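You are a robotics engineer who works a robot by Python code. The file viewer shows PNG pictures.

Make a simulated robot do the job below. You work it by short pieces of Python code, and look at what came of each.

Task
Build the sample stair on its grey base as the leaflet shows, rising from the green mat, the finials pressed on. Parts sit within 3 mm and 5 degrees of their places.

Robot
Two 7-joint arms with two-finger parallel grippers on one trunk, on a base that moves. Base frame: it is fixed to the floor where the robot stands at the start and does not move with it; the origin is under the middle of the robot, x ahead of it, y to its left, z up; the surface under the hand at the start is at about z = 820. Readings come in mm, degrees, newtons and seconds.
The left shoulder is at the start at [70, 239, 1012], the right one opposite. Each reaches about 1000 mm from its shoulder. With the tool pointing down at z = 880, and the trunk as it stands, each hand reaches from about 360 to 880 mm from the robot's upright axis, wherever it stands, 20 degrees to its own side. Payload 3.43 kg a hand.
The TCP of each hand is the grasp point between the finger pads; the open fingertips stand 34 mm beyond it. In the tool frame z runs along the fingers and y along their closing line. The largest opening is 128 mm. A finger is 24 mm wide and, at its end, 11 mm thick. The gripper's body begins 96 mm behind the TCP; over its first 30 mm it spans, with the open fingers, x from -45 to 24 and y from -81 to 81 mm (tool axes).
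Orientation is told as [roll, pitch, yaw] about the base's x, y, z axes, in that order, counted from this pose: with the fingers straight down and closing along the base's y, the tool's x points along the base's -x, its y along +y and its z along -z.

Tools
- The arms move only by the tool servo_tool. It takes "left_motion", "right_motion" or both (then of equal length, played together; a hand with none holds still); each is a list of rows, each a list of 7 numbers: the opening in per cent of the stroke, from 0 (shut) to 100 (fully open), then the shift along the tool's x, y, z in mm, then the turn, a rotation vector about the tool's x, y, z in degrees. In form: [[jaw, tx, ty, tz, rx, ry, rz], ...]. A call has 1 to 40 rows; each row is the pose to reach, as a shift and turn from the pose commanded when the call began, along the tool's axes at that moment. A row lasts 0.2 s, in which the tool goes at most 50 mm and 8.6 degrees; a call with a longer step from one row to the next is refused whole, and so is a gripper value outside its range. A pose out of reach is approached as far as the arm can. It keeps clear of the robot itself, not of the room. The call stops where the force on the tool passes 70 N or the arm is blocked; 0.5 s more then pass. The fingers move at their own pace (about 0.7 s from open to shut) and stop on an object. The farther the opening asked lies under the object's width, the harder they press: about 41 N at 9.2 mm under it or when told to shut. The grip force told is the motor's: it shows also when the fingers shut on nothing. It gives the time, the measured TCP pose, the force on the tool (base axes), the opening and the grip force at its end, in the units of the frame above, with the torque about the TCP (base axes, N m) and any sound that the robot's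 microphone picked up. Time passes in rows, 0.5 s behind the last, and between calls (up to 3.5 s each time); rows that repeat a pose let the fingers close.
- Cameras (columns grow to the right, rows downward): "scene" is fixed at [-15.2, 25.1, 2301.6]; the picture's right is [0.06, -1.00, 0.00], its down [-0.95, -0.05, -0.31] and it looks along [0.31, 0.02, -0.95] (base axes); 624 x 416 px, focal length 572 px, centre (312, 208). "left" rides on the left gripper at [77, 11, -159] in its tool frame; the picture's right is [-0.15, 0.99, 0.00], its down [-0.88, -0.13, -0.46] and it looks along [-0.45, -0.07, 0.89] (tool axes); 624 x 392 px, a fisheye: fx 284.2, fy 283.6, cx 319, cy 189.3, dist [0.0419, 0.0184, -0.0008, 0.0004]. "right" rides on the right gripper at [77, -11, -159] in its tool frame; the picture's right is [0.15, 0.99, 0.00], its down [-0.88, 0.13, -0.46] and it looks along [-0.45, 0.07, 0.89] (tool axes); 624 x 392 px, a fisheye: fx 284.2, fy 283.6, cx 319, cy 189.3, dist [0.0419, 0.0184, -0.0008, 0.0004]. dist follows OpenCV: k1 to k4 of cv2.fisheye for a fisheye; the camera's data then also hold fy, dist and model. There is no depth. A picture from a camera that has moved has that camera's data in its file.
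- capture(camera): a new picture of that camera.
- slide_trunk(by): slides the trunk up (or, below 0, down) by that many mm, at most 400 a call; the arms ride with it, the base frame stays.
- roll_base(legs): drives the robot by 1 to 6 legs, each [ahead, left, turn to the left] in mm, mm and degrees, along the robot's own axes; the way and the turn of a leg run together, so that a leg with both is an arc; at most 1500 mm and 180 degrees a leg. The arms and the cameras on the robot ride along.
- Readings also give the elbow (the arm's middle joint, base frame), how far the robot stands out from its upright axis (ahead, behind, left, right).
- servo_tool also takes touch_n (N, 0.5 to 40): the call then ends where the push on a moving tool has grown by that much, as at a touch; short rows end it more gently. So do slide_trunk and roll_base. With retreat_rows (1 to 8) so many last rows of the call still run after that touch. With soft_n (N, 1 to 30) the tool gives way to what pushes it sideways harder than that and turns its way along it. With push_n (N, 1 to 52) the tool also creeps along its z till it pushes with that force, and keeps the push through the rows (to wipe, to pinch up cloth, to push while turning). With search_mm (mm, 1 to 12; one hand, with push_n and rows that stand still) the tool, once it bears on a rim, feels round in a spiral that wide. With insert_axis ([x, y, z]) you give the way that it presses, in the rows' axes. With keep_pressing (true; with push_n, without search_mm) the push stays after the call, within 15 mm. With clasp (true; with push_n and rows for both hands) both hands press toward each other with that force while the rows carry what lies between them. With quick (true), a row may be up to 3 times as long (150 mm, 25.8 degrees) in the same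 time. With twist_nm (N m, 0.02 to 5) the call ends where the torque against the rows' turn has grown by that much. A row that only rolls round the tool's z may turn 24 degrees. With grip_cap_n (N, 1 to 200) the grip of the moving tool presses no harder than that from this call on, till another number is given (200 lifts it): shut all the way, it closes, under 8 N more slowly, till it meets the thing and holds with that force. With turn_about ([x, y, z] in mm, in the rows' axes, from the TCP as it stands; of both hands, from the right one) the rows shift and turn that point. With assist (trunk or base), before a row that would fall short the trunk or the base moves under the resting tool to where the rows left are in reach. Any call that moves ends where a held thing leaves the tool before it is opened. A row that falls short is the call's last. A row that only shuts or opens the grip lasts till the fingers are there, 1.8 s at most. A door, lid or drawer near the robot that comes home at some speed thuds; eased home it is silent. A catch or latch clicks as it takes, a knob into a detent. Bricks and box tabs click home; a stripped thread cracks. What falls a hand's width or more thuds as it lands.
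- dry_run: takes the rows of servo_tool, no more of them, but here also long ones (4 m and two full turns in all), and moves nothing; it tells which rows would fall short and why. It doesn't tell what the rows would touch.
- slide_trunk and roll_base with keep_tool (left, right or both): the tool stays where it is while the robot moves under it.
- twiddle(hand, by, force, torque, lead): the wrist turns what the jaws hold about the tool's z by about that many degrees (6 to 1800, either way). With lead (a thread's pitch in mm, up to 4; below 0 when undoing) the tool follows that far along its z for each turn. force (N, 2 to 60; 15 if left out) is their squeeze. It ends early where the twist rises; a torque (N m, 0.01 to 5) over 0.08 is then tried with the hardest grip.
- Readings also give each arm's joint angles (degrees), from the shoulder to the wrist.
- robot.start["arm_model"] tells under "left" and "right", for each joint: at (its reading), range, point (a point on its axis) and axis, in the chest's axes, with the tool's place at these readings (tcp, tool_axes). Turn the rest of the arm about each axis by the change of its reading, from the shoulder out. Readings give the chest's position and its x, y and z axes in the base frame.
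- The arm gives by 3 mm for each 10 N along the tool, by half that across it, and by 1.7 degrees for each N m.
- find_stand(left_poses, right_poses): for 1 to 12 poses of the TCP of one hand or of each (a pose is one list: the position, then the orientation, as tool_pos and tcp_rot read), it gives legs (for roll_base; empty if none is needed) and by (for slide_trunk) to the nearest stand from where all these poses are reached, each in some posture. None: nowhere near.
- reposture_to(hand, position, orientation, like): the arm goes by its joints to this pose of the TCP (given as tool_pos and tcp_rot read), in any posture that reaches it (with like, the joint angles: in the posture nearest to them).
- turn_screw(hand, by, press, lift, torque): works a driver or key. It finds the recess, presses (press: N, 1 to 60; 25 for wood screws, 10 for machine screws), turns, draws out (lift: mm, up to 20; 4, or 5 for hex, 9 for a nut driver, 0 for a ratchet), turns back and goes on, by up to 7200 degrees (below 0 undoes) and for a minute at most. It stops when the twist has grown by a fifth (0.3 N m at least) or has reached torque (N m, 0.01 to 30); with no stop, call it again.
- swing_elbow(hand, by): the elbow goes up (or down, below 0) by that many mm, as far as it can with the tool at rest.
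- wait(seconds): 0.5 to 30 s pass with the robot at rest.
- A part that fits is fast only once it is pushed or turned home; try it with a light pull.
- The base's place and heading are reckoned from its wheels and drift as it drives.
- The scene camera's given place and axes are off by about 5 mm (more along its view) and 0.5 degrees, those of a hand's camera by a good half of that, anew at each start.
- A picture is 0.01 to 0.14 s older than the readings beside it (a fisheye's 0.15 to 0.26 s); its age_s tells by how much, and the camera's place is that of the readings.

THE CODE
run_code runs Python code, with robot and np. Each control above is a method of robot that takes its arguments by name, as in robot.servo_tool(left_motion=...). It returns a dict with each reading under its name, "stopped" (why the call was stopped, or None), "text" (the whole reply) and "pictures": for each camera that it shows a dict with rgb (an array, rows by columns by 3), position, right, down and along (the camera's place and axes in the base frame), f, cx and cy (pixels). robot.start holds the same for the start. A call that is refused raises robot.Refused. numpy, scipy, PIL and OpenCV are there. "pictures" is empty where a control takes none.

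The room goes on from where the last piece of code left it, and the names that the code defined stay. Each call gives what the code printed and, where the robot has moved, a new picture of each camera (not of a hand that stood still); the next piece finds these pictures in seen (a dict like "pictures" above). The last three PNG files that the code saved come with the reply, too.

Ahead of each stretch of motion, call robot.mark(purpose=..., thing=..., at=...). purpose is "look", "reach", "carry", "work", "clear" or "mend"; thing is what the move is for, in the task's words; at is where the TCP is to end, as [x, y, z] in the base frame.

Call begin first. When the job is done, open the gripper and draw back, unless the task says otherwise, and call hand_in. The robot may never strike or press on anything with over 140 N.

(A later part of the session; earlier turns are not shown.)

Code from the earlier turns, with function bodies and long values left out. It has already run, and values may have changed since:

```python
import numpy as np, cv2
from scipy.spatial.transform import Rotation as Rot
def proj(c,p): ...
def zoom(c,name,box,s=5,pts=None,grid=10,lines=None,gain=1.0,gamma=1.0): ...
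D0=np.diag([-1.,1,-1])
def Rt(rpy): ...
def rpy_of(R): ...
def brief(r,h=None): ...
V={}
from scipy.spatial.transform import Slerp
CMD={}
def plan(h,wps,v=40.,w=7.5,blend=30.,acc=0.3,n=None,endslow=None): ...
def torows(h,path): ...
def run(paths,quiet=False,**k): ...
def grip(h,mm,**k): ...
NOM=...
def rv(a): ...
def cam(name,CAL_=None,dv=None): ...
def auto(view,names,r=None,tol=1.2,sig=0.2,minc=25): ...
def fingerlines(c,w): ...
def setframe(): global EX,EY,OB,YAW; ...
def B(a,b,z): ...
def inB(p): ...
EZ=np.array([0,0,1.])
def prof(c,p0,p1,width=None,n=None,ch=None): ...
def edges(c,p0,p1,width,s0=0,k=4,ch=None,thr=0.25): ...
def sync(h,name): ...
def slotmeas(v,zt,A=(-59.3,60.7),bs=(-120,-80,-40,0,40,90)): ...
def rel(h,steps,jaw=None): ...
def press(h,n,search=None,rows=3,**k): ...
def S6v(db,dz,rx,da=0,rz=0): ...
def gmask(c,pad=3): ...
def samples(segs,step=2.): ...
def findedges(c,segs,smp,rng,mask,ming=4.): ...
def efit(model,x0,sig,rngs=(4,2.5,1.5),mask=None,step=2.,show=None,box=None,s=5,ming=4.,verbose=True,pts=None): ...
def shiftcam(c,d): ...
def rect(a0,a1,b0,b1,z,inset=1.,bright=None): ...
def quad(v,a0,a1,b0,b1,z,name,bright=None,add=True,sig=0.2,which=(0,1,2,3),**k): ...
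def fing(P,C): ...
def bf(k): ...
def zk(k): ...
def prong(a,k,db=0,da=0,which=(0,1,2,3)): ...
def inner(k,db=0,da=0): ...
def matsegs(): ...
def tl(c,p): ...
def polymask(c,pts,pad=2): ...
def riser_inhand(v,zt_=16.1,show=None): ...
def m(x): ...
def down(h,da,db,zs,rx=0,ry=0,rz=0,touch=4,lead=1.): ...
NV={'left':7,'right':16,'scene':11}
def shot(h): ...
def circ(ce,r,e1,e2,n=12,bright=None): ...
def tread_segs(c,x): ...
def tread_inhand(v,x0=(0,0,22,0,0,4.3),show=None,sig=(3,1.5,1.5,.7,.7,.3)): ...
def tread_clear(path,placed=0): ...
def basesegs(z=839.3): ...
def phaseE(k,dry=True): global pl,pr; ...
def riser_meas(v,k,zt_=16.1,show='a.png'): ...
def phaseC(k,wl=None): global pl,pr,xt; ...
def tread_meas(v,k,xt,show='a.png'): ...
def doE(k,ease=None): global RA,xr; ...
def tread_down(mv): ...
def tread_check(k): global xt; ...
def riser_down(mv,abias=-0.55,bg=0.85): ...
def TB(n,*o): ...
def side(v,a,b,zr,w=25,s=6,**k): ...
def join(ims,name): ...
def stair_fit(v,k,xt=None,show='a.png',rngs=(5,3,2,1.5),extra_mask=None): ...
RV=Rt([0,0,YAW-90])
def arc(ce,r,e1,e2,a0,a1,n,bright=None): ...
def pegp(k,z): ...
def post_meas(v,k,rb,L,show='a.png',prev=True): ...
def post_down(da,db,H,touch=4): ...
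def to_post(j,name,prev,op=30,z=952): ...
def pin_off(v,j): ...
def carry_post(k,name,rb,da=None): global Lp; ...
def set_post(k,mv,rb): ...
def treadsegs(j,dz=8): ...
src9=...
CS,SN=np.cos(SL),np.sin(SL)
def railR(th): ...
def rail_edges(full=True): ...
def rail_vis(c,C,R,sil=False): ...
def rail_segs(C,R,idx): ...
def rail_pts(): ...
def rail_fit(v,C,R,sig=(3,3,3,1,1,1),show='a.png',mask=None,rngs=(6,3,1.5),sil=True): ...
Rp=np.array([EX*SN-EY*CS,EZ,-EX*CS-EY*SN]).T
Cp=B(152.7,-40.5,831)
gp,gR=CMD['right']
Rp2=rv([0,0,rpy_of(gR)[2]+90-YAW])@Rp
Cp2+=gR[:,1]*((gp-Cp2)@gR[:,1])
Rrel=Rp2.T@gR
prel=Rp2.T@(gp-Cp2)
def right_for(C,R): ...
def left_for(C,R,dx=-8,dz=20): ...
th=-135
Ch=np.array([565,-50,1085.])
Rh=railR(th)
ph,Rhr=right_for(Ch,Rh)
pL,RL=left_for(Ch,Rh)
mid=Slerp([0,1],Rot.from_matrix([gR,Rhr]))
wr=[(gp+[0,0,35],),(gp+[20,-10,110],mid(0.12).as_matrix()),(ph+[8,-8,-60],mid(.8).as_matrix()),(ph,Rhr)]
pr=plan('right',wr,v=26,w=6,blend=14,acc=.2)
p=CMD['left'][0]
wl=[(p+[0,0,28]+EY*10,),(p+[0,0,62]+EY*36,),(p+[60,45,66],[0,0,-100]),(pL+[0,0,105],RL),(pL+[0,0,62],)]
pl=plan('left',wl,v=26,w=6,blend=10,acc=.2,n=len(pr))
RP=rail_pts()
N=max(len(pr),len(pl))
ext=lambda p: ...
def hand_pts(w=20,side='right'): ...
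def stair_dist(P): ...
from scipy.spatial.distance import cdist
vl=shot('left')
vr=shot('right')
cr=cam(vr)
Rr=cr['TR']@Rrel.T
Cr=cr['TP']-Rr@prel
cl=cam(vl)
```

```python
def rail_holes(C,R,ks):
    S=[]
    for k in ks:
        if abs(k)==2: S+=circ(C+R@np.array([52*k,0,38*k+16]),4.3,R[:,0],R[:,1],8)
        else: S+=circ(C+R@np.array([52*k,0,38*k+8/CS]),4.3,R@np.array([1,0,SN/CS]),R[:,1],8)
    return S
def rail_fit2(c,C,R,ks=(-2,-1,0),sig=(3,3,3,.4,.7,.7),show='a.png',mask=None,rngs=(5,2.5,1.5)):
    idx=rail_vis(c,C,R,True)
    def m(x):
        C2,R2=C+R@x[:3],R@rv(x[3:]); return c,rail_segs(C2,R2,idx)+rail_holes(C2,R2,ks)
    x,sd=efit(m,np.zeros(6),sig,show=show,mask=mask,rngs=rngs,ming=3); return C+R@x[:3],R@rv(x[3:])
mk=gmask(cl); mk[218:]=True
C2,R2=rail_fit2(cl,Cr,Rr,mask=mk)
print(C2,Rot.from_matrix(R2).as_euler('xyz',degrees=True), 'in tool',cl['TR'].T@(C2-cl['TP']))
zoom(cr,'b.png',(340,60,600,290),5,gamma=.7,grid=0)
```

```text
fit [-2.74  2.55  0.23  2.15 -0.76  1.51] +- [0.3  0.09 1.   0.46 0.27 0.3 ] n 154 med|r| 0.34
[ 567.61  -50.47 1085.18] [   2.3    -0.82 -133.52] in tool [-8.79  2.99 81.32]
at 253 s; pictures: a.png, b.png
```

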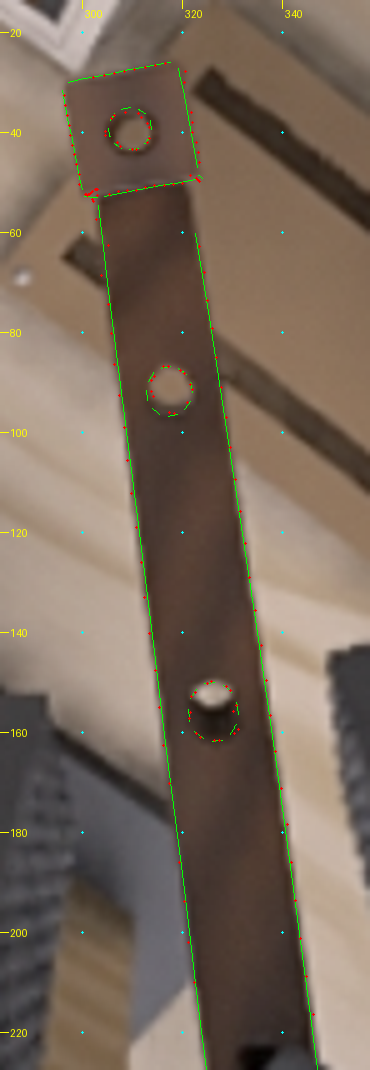

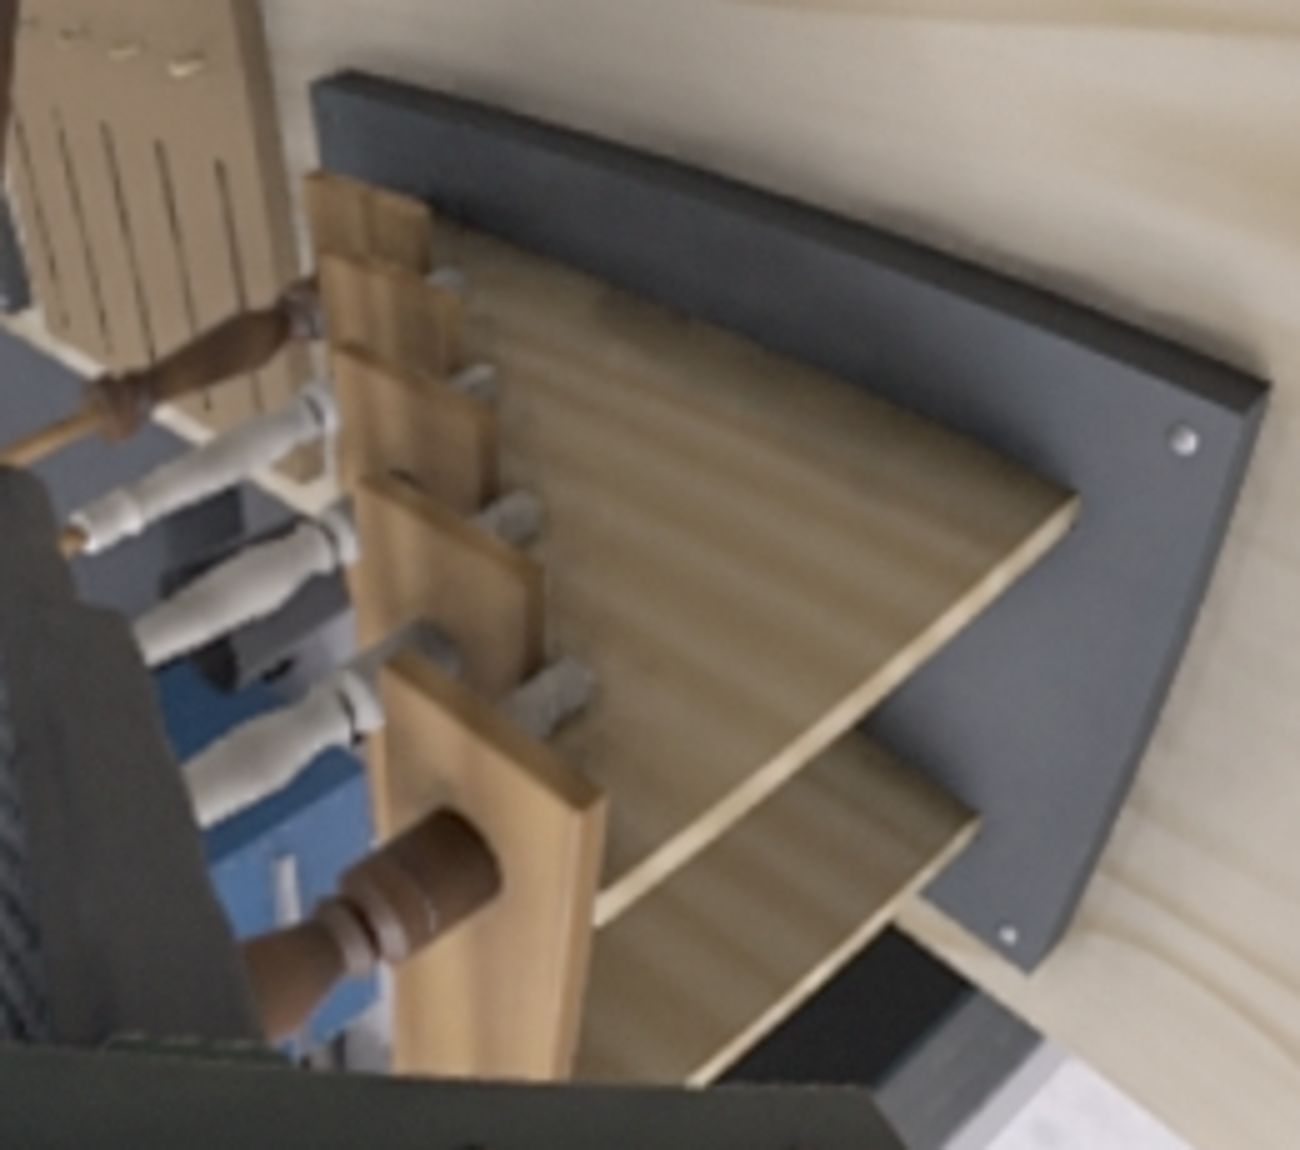

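```python
sync('left',vl); p,R_=CMD['left']
g=p+R_@np.array([-0.8,2.2,61.3]); 
robot.mark(purpose='reach',thing='handrail',at=list(g))
pl=plan('left',[(g+[0,0,25],Rt([0,0,-135]),36),(g,)],v=24,blend=8,acc=.25)
print(robot.dry_run(left_motion=torows('left',pl))['text'])
r=run({'left':pl})
vl=shot('left'); cl=cam(vl); mk=gmask(cl)
C3,R3=rail_fit2(cl,C2,Rr,mask=mk,sig=(3,3,2,.1,.5,.3),ks=(-2,-1))
print('in tool',cl['TR'].T@(C3-cl['TP']),Rot.from_matrix(cl['TR'].T@R3@D0).as_rotvec(degrees=True))
```

```text
every row is in reach
left t 254.3 pos [573.0, -45.5, 1105.6] rot [-0.3, -0.3, -135.2] F [0.5, -0.5, -0.2] M [0.0, 0.0, 0.01] w 36.9 g 0.0 
   q [100.9, 3.6, -88.5, 64.4, 99.1, -96.7, -73.6] elb [381.7, 230.7, 1300.5] stopped None
   TEXT ["left joints allow a turn about the tool's z of: [90.0, -250.0]"]
fit [-0.46  0.02  7.66  0.04 -2.89  0.29] +- [0.32 0.1  0.95 0.11 0.26 0.09] n 134 med|r| 0.25
in tool [-7.21 -0.1  12.38] [-0.57 -2.63 -0.48]
at 254 s; pictures: scene, left, a.png
```

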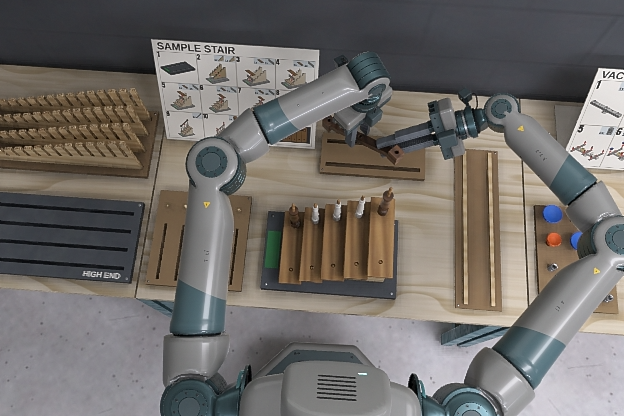

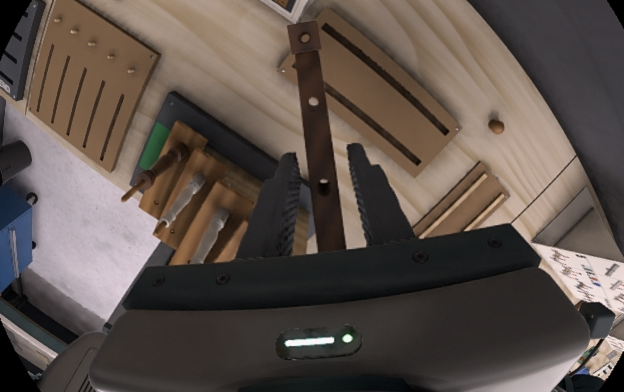

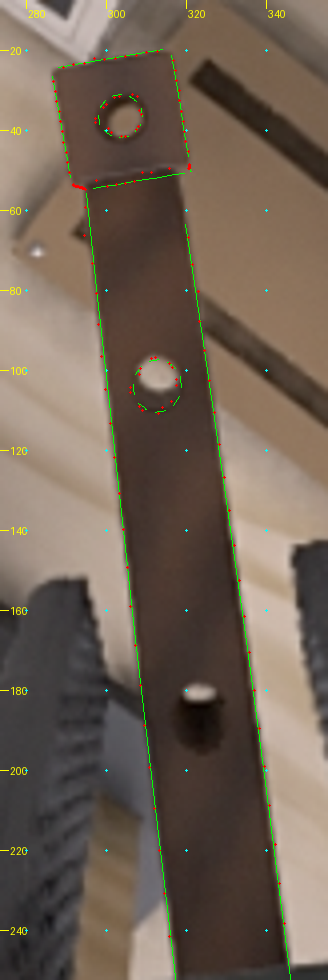

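```python
RD={'bw':9.,'hx':12.,'hy':12.,'hr':4.3}
s9=src9.replace('sw*7.5','sw*8').replace('sn*9*n',"sn*RD['bw']*n").replace('H=np.array([12,12,16.])',"H=np.array([RD['hx'],RD['hy'],16.])"); exec(s9)
def rail_holes(C,R,ks):
    S=[]
    for k in ks:
        if abs(k)==2: S+=circ(C+R@np.array([52*k,0,38*k+16]),RD['hr'],R[:,0],R[:,1],8,1)
        else: S+=circ(C+R@np.array([52*k,0,38*k+8/CS]),RD['hr'],R@np.array([1,0,SN/CS]),R[:,1],8)
    return S
for v in ['L%d'%(NV['left']-1),vl]:
    c=cam(v); mk=gmask(c); mk[218 if v!=vl else 250:]=True; idx=rail_vis(c,Cr,Rr,True)
    def m(x):
        RD.update(bw=x[6],hx=x[7],hy=x[8],hr=x[9]); C_,R_=Cr+Rr@x[:3],Rr@rv(x[3:6]); return c,rail_segs(C_,R_,idx)+rail_holes(C_,R_,(-2,-1,0))
    x,sd=efit(m,[-2,2,0,0,0,0,9.5,12,12,4.3],[3,3,1.5,.15,.3,.3,1,1,1,.5],mask=mk,rngs=(5,2.5,1.5),ming=3,show='a.png')
    C3,R3=Cr+Rr@x[:3],Rr@rv(x[3:6]); print(v,'in tool',c['TR'].T@(C3-c['TP']),Rot.from_matrix(c['TR'].T@R3@D0).as_rotvec(degrees=True))
```

```text
fit [-2.8   2.43  0.41 -0.01 -0.75  0.05  9.69 11.83 12.21  4.27] +- [0.36 0.08 1.14 0.14 0.32 0.11 0.1  0.13 0.13 0.07] n 151 med|r| 0.19
L47 in tool [-8.73  2.87 81.14] [-0.03 -0.93 -0.19]
fit [ 1.98  1.54 -9.07  0.11  1.74  0.    9.92 12.79 12.4   4.9 ] +- [0.51 0.1  1.16 0.17 0.45 0.13 0.1  0.13 0.08 0.08] n 154 med|r| 0.16
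L48 in tool [-12.31  -0.96  29.38] [-0.63  2.01 -0.22]
at 254 s; pictures: a.png
```

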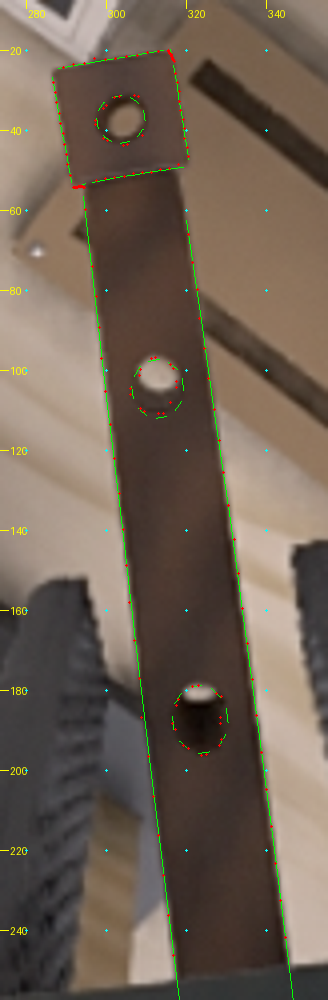

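```python
p,R_=CMD['left']; d=R_[:,1]*-1.0
pl=rel('left',[list(d)]); pl+=[(0,)+pl[-1][1:]]*4
r=run({'left':pl}); brief(r,'right')
if 17<r['left_gripper_width']<22 and r['left_grasp_force']>35:
    robot.mark(purpose='clear',thing='handrail',at=list(CMD['right'][0]-90*CMD['right'][1][:,2]))
    r=grip('right',40); brief(r,'left')
vl=shot('left'); vr=shot('right')
def fakecam(h,p,R):
    t,A=NOM[h]; Bm=A@R.T; c=dict(V['R0']); c.update(position=p+R@t,right=Bm[0],down=Bm[1],along=Bm[2]); return c
p,R_=CMD['right']; Rf=rv(EY*-20)@Rt([0,0,YAW-90]); sl=Slerp([0,1],Rot.from_matrix([R_,Rf]))
for pos in ([541,-205,1176],[560,-240,1180],[580,-260,1170]):
    for s in (0,.2,.4):
        c=fakecam('right',np.array(pos),sl(s).as_matrix()); print(pos,s,proj(c,pegp(4,166)),proj(c,pegp(0,166)),np.linalg.norm(c['position']-pegp(4,166)).round())
```

```text
left t 255.6 pos [572.4, -46.0, 1105.7] rot [-0.4, -0.4, -135.1] F [0.8, 1.4, 0.8] M [-0.08, 0.02, 0.01] w 19.5 g 41.0 
   q [101.6, 3.8, -89.8, 64.8, 100.3, -95.9, -73.5] elb [382.0, 232.9, 1306.6] stopped None
   TEXT ["left joints allow a turn about the tool's z of: [90.0, -250.0]"]
right t 255.6 pos [525.7, -123.2, 1142.0] rot [-64.8, -26.8, 178.9] F [-0.6, -0.7, -0.3] M [-0.03, 0.06, 0.02] w 15.9 g 41.2 
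   q [96.4, 45.6, -97.8, 85.3, -19.2, 62.7, 37.7] elb [276.0, -523.7, 1247.3] stopped None
right t 256.2 pos [526.2, -123.4, 1142.0] rot [-64.8, -26.9, 179.0] F [0.5, 0.2, -0.1] M [0.01, 0.01, 0.01] w 39.7 g 0.0 
   q [96.3, 45.6, -97.8, 85.2, -19.1, 62.8, 37.7] elb [280.6, -522.9, 1249.6] stopped None
   TEXT ["right joints allow a turn about the tool's z of: [160.0, -240.0]"]
left t 256.2 pos [572.2, -46.3, 1105.3] rot [-0.4, -0.3, -135.2] F [0.5, -0.2, -0.2] M [0.03, 0.01, -0.02] w 19.5 g 41.1 
   q [101.6, 3.8, -89.8, 64.8, 100.3, -95.9, -73.5] elb [382.0, 232.9, 1306.6] stopped None
[541, -205, 1176] 0 [304.89 248.72] [333.78 135.78] 337.0
[541, -205, 1176] 0.2 [240.55 229.49] [268.56 112.55] 328.0
[541, -205, 1176] 0.4 [178.08 201.75] [209.39  72.41] 303.0
[560, -240, 1180] 0 [302.03 240.05] [329.89 137.88] 375.0
[560, -240, 1180] 0.2 [232.42 218.15] [261.5  112.78] 365.0
[560, -240, 1180] 0.4 [164.43 185.7 ] [199.19  69.87] 336.0
[580, -260, 1170] 0 [295.15 244.31] [323.98 145.21] 403.0
[580, -260, 1170] 0.2 [221.   220.44] [252.4  118.29] 391.0
[580, -260, 1170] 0.4 [147.68 185.24] [186.61  72.9 ] 359.0
at 256 s; pictures: scene, right, left
```

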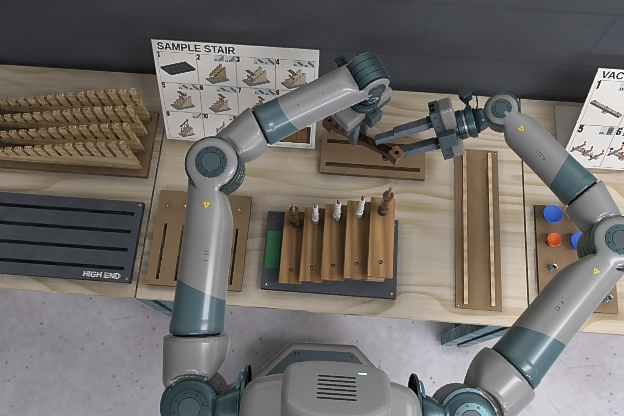

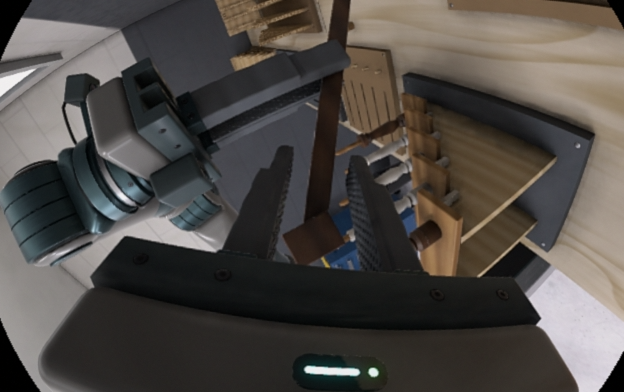

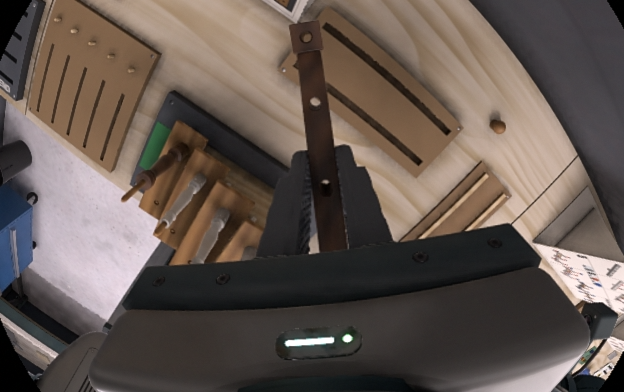

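```python
sync('left',vl); sync('right',vr); p,R_=CMD['right']; sl=Slerp([0,1],Rot.from_matrix([R_,Rf]))
wr=[(p-62*R_[:,2],),([558,-236,1182],sl(.38).as_matrix())]
pr=plan('right',wr,v=28,w=6.5,blend=8,acc=.3)
RD.update(bw=10.,hx=12.,hy=12.,hr=4.3)
Cin=np.array([-8.8,0.7,20.7])   # rail centre in the left tool
Ct=pegp(2,8+113+16+45+9); tg=Ct-RV@Cin; print(inB(tg))
pl0=CMD['left'][0]
wl=[(pl0+[0,0,45],),(tg+EX*95+[0,0,20],Rt([0,0,-103])),(tg+EX*22+[0,0,16],RV),(tg+[0,0,6],),(tg,)]
pl=[(0,)+CMD['left']]*3+plan('left',wl,v=26,w=5,blend=12,acc=.17)
N=max(len(pr),len(pl)); ext=lambda p:p+[p[-1]]*(N-len(p))
RP=rail_pts()
print([round(stair_dist(b[1]+b[2]@Cin+RP@(b[2]@D0).T)) for b in pl])
print([round(cdist(a[1]+hand_pts(40)@a[2].T,b[1]+b[2]@Cin+RP@(b[2]@D0).T).min()) for a,b in zip(ext(pr),ext(pl))])
print([round(stair_dist(a[1]+hand_pts(40)@a[2].T)) for a in pr])
t=robot.dry_run(right_motion=torows('right',ext(pr)),left_motion=torows('left',pl))['text']; print(t)
```

```text
[  60.3     3.65 1165.7 ]
[66, 66, 66, 66, 66, 66, 64, 61, 58, 56, 55, 55, 55, 47, 35, 25, 18, 13, 11, 8]
[12, 12, 20, 27, 30, 34, 42, 49, 59, 69, 80, 88, 95, 102, 112, 122, 131, 138, 142, 141]
[87, 93, 104, 113, 121, 124, 126, 128, 131, 134, 138, 141, 143]
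every row is in reach
at 256 s; pictures: scene
```

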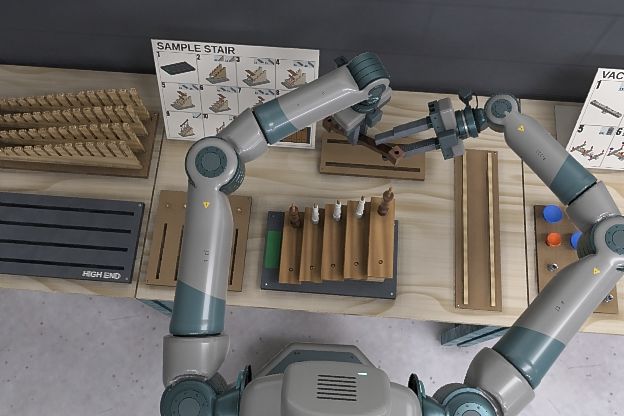

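```python
robot.mark(purpose='carry',thing='handrail',at=list(tg-[0,0,54]))
r=run({'left':pl,'right':pr})
vl=shot('left'); vr=shot('right'); vs=shot('scene'); cl=cam(vl); cr=cam(vr)
Cn=tl(cl,Cin); Rn=cl['TR']@D0; print(inB(cl['TP']),inB(Cn))
tips=[pegp(k,8+(158 if k in (0,4) else 134)) for k in range(5)]
zoom(cl,'a.png',(260,0,390,260),5,lines=rail_segs(Cn,Rn,rail_vis(cl,Cn,Rn)),pts=tips,gamma=.8)
zoom(cr,'b.png',(90,30,290,240),6,lines=rail_segs(Cn,Rn,rail_vis(cr,Cn,Rn)),pts=tips,gamma=.8)
zoom(cam(vs),'c.png',(280,165,410,235),10,lines=rail_segs(Cn,Rn,rail_vis(cam(vs),Cn,Rn)),pts=tips,gamma=.8)
```

```text
left t 260.6 pos [402.6, 1.9, 1164.3] rot [0.1, -0.1, -91.5] F [0.2, -0.7, -0.6] M [0.01, 0.02, -0.02] w 19.5 g 41.1 
   q [111.6, 17.4, -87.8, 103.4, 111.8, -93.4, -4.3] elb [346.8, 333.5, 1372.4] stopped None
right t 260.6 pos [555.3, -235.5, 1182.4] rot [-38.5, -0.4, -152.6] F [0.1, 0.8, -0.4] M [0.02, 0.04, 0.03] w 39.7 g 0.0 
   q [106.9, 37.5, -98.0, 62.7, -40.5, 98.1, 3.4] elb [306.5, -475.1, 1318.1] stopped None
   TEXT ["left joints allow a turn about the tool's z of: [170.0, -220.0]", "right joints allow a turn about the tool's z of: [190.0, -180.0]"]
[  59.89    4.89 1164.57] [  60.6    -3.92 1143.87]
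at 261 s; pictures: scene, right, left, a.png, b.png, c.png
```

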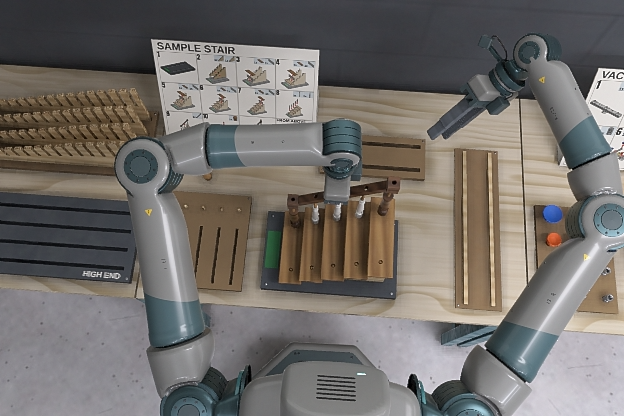

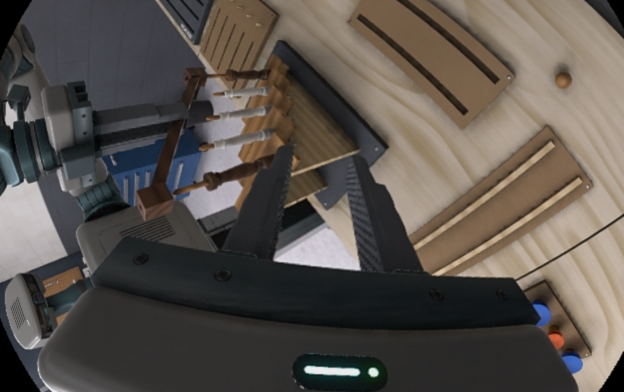

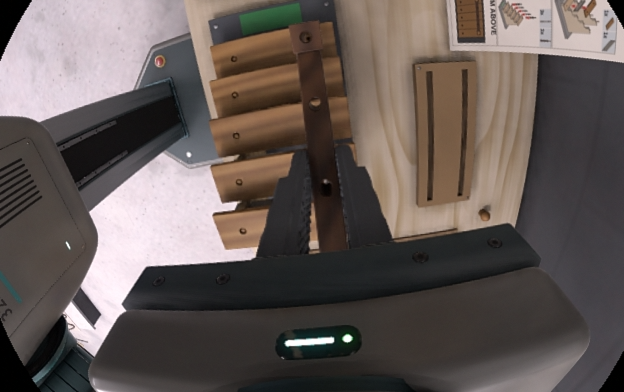

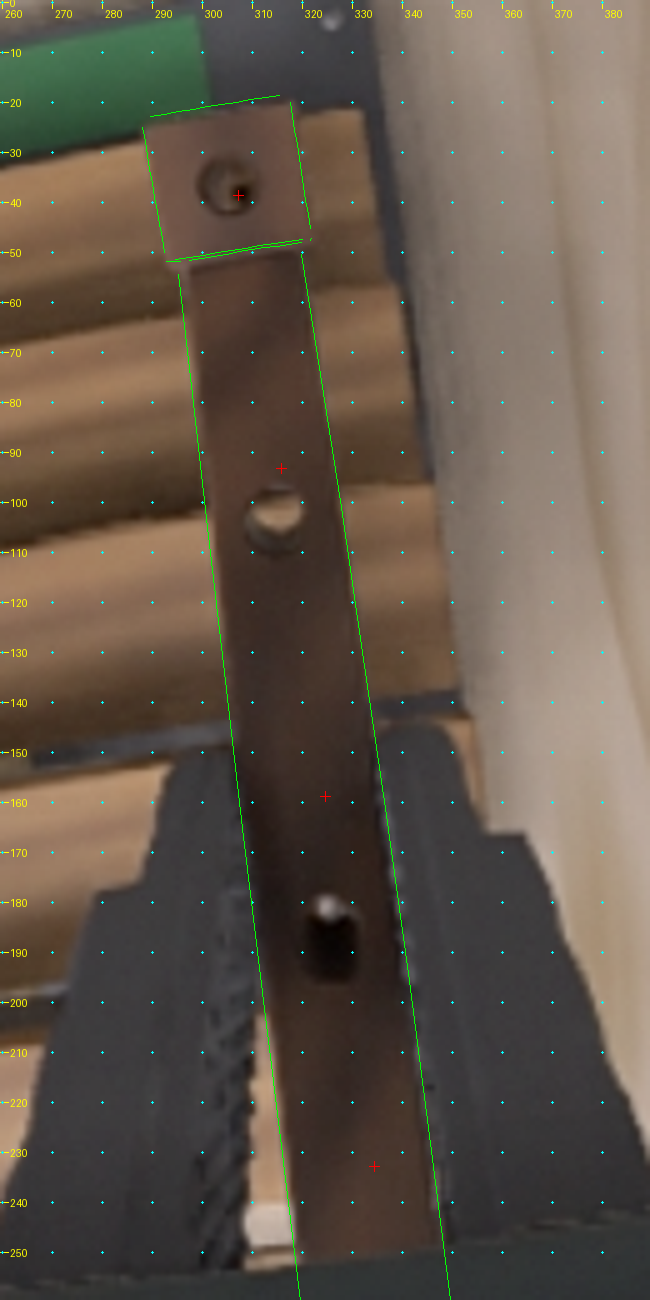

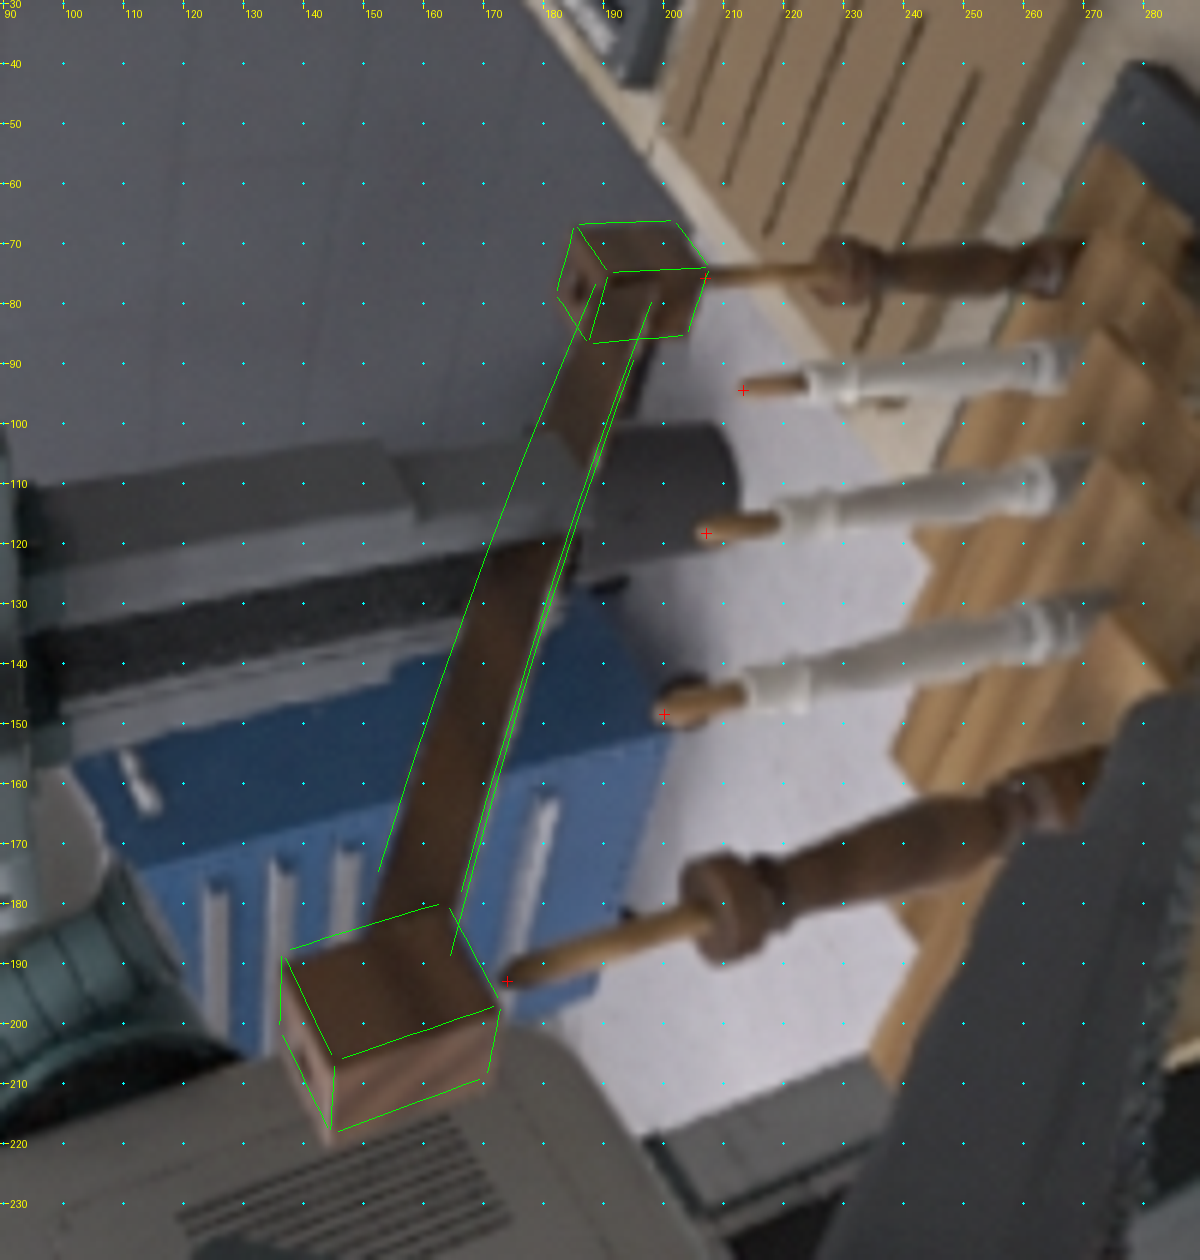

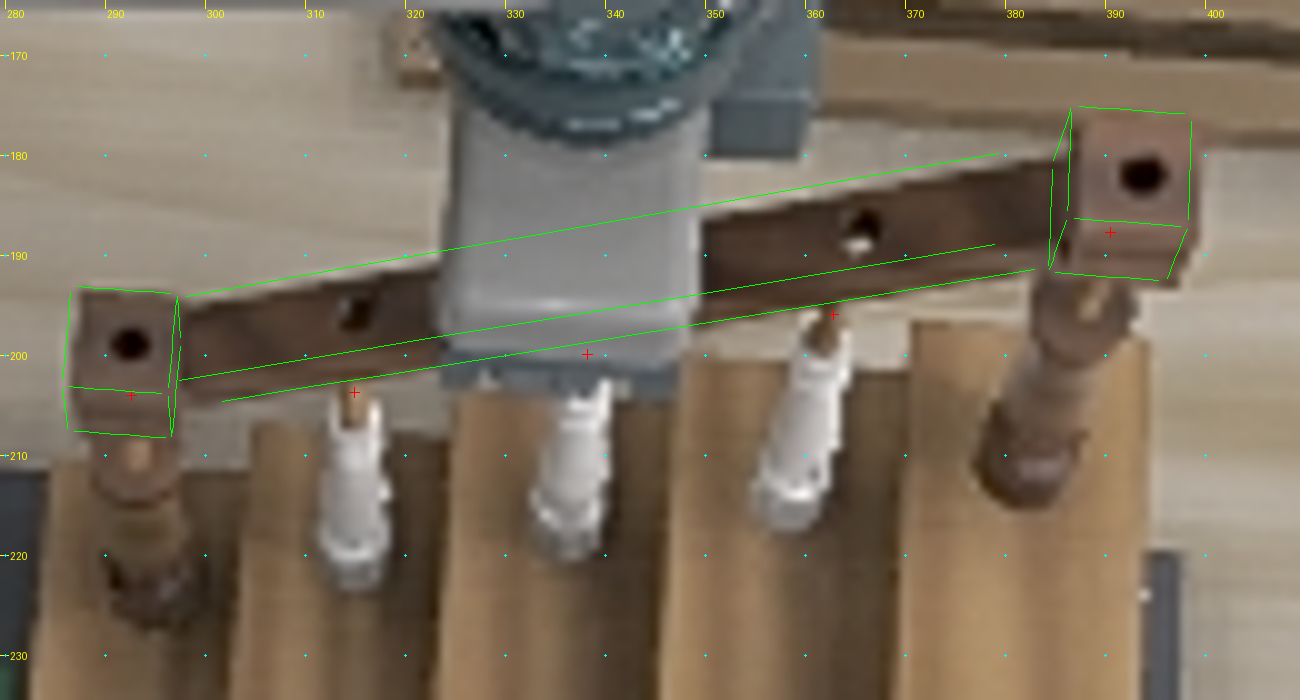

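```python
import inspect
vl=shot('left'); vr=shot('right')
cl=cam(vl); cr=cam(vr)
from PIL import Image
def sv(c,name,s=2):
    im=Image.fromarray(c['rgb']).resize((c['rgb'].shape[1]*s,c['rgb'].shape[0]*s),Image.BICUBIC); im.save(name)
print(type(cl), cl.keys() if hasattr(cl,'keys') else dir(cl))
sv(cl,'a.png'); sv(cr,'b.png')
print([inB(t) for t in tips], inB(Cn))
```

```text
<class 'dict'> dict_keys(['position', 'right', 'down', 'along', 'f', 'cx', 'cy', 'fy', 'dist', 'model', 'age_s', 'rgb', 'hand', 'tp', 'tR', 'w', 'name', 'TP', 'TR'])
[array([  61.  ,   98.85, 1044.  ]), array([  61.  ,   46.85, 1058.  ]), array([  61.  ,   -5.15, 1096.  ]), array([  61.  ,  -57.15, 1134.  ]), array([  61.  , -109.15, 1196.  ])] [  60.6    -3.92 1143.87]
at 261 s; pictures: a.png, b.png
```

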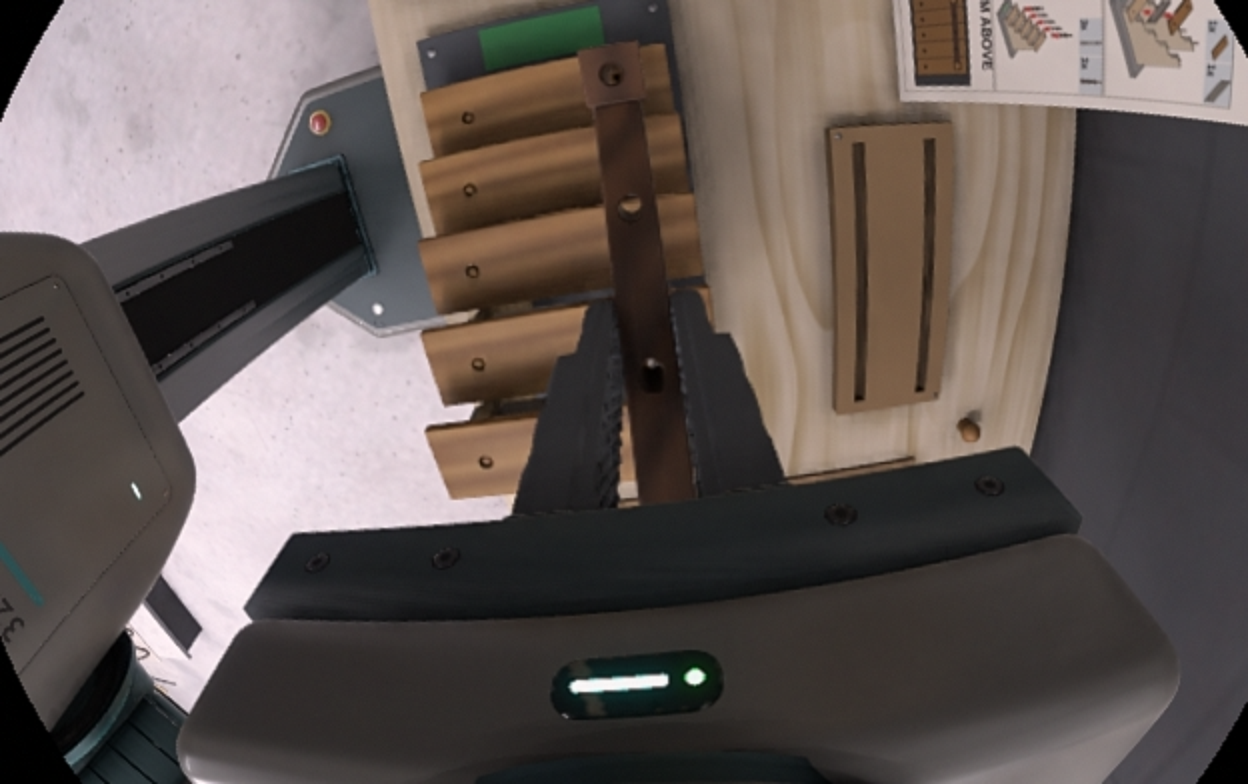

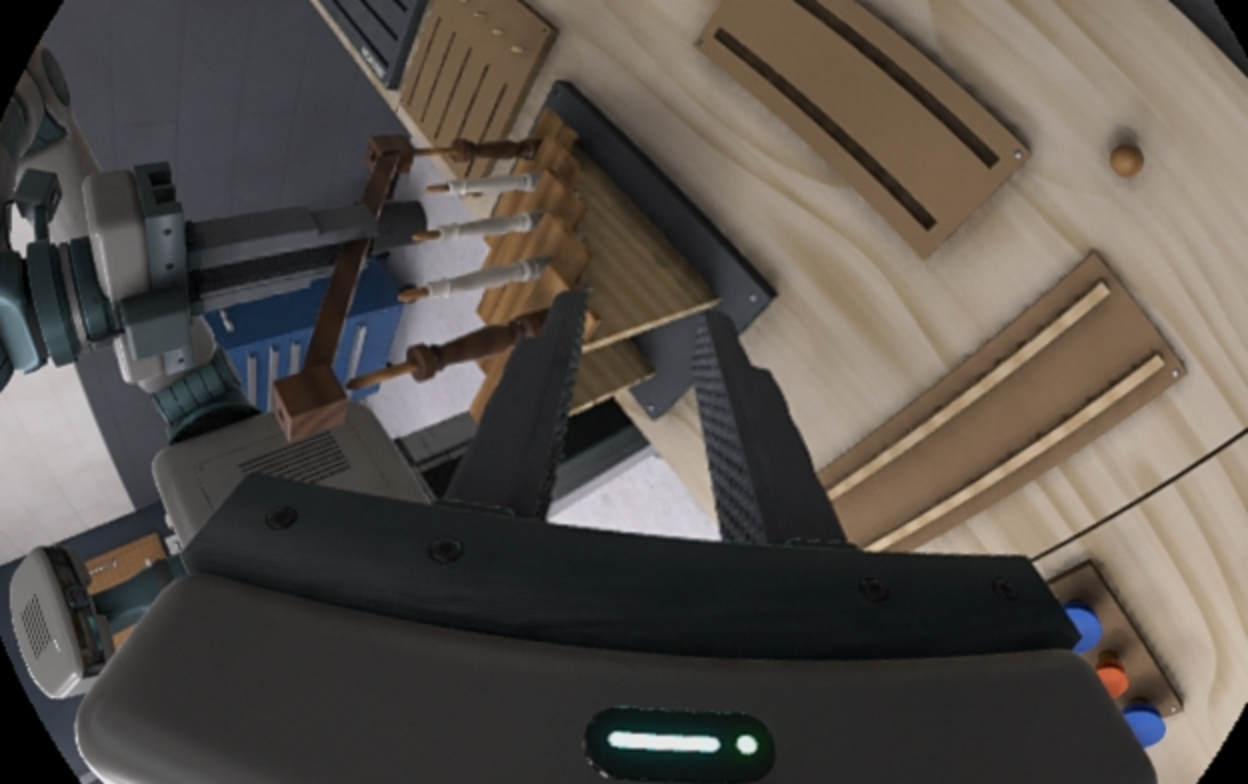

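```python
try:
    C2,R2=rail_fit2(cr,Cn,Rn,ks=(),show='a.png')
    print(inB(C2), rpy_of(R2) if False else np.degrees(__import__('scipy.spatial.transform',fromlist=['Rotation']).Rotation.from_matrix(R2@Rn.T).as_rotvec()))
except Exception as e: print('err',e)
zoom(cr,'b.png',(120,160,240,230),s=10,pts=[tips[4],tips[4]-EZ*45],gamma=0.7)
zoom(cr,'c.png',(170,55,280,110),s=10,pts=[tips[0],tips[0]-EZ*45],gamma=0.7)
print(rail_pts())
```

```text
fit [ 7.66  6.57  4.35 -0.52  0.17  0.76] +- [0.53 0.66 0.35 0.5  0.05 0.42] n 169 med|r| 0.29
[  67.17  -11.58 1148.23] [0.18 0.52 0.76]
[[ -80.06  -10.    -68.41]
 [ -73.27  -10.    -63.45]
 [ -66.49  -10.    -58.5 ]
 [ -59.71  -10.    -53.54]
 [ -52.93  -10.    -48.59]
 [ -46.15  -10.    -43.63]
 [ -39.36  -10.    -38.67]
 [ -32.58  -10.    -33.72]
 [ -25.8   -10.    -28.76]
 [ -19.02  -10.    -23.81]
 [ -12.24  -10.    -18.85]
 [  -5.45  -10.    -13.89]
 [   1.33  -10.     -8.94]
 [   8.11  -10.     -3.98]
 [  14.89  -10.      0.98]
 [  21.68  -10.      5.93]
 [  28.46  -10.     10.89]
 [  35.24  -10.     15.84]
 [  42.02  -10.     20.8 ]
 [  48.8   -10.     25.76]
 [  55.59  -10.     30.71]
 [  62.37  -10.     35.67]
 [  69.15  -10.     40.62]
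 [  75.93  -10.     45.58]
 [  82.71  -10.     50.54]
 [  89.5   -10.     55.49]
 [ -80.06   10.    -68.41]
 [ -73.27   10.    -63.45]
 [ -66.49   10.    -58.5 ]
 [ -59.71   10.    -53.54]
 [ -52.93   10.    -48.59]
 [ -46.15   10.    -43.63]
 [ -39.36   10.    -38.67]
 [ -32.58   10.    -33.72]
 [ -25.8    10.    -28.76]
 [ -19.02   10.    -23.81]
 [ -12.24   10.    -18.85]
 [  -5.45   10.    -13.89]
 [   1.33   10.     -8.94]
 [   8.11   10.     -3.98]
 [  14.89   10.      0.98]
 [  21.68   10.      5.93]
 [  28.46   10.     10.89]
 [  35.24   10.     15.84]
 [  42.02   10.     20.8 ]
 [  48.8    10.     25.76]
 [  55.59   10.     30.71]
 [  62.37   10.     35.67]
 [  69.15   10.     40.62]
 [  75.93   10.     45.58]
 [  82.71   10.     50.54]
 [  89.5    10.     55.49]
 [ -89.5   -10.    -55.49]
 [ -82.71  -10.    -50.54]
 [ -75.93  -10.    -45.58]
 [ -69.15  -10.    -40.62]
 [ -62.37  -10.    -35.67]
 [ -55.59  -10.    -30.71]
 [ -48.8   -10.    -25.76]
 [ -42.02  -10.    -20.8 ]
 [ -35.24  -10.    -15.84]
 [ -28.46  -10.    -10.89]
 [ -21.68  -10.     -5.93]
 [ -14.89  -10.     -0.98]
 [  -8.11  -10.      3.98]
 [  -1.33  -10.      8.94]
 [   5.45  -10.     13.89]
 [  12.24  -10.     18.85]
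 [  19.02  -10.     23.81]
 [  25.8   -10.     28.76]
 [  32.58  -10.     33.72]
 [  39.36  -10.     38.67]
 [  46.15  -10.     43.63]
 [  52.93  -10.     48.59]
 [  59.71  -10.     53.54]
 [  66.49  -10.     58.5 ]
 [  73.27  -10.     63.45]
 [  80.06  -10.     68.41]
 [ -89.5    10.    -55.49]
 [ -82.71   10.    -50.54]
 [ -75.93   10.    -45.58]
 [ -69.15   10.    -40.62]
 [ -62.37   10.    -35.67]
 [ -55.59   10.    -30.71]
 [ -48.8    10.    -25.76]
 [ -42.02   10.    -20.8 ]
 [ -35.24   10.    -15.84]
 [ -28.46   10.    -10.89]
 [ -21.68   10.     -5.93]
 [ -14.89   10.     -0.98]
 [  -8.11   10.      3.98]
 [  -1.33   10.      8.94]
 [   5.45   10.     13.89]
 [  12.24   10.     18.85]
 [  19.02   10.     23.81]
 [  25.8    10.     28.76]
 [  32.58   10.     33.72]
 [  39.36   10.     38.67]
 [  46.15   10.     43.63]
 [  52.93   10.     48.59]
 [  59.71   10.     53.54]
 [  66.49   10.     58.5 ]
 [  73.27   10.     63.45]
 [  80.06   10.     68.41]
 [-114.5   -12.    -92.  ]
 [ -93.5   -12.    -92.  ]
 [-114.5   -12.    -60.  ]
 [ -93.5   -12.    -60.  ]
 [-114.5    12.    -92.  ]
 [ -93.5    12.    -92.  ]
 [-114.5    12.    -60.  ]
 [ -93.5    12.    -60.  ]
 [-116.    -10.5   -92.  ]
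 [-116.     10.5   -92.  ]
 [-116.    -10.5   -60.  ]
 [-116.     10.5   -60.  ]
 [ -92.    -10.5   -92.  ]
 [ -92.     10.5   -92.  ]
 [ -92.    -10.5   -60.  ]
 [ -92.     10.5   -60.  ]
 [-116.    -12.    -90.5 ]
 [-116.    -12.    -76.  ]
 [-116.    -12.    -61.5 ]
 [-116.     12.    -90.5 ]
 [-116.     12.    -76.  ]
 [-116.     12.    -61.5 ]
 [ -92.    -12.    -90.5 ]
 [ -92.    -12.    -76.  ]
 [ -92.    -12.    -61.5 ]
 [ -92.     12.    -90.5 ]
 [ -92.     12.    -76.  ]
 [ -92.     12.    -61.5 ]
 [  93.5   -12.     60.  ]
 [ 114.5   -12.     60.  ]
 [  93.5   -12.     92.  ]
 [ 114.5   -12.     92.  ]
 [  93.5    12.     60.  ]
 [ 114.5    12.     60.  ]
 [  93.5    12.     92.  ]
 [ 114.5    12.     92.  ]
 [  92.    -10.5    60.  ]
 [  92.     10.5    60.  ]
 [  92.    -10.5    92.  ]
 [  92.     10.5    92.  ]
 [ 116.    -10.5    60.  ]
 [ 116.     10.5    60.  ]
 [ 116.    -10.5    92.  ]
 [ 116.     10.5    92.  ]
 [  92.    -12.     61.5 ]
 [  92.    -12.     76.  ]
 [  92.    -12.     90.5 ]
 [  92.     12.     61.5 ]
 [  92.     12.     76.  ]
 [  92.     12.     90.5 ]
 [ 116.    -12.     61.5 ]
 [ 116.    -12.     76.  ]
 [ 116.    -12.     90.5 ]
 [ 116.     12.     61.5 ]
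 [ 116.     12.     76.  ]
 [ 116.     12.     90.5 ]]
at 261 s; pictures: a.png, b.png, c.png
```

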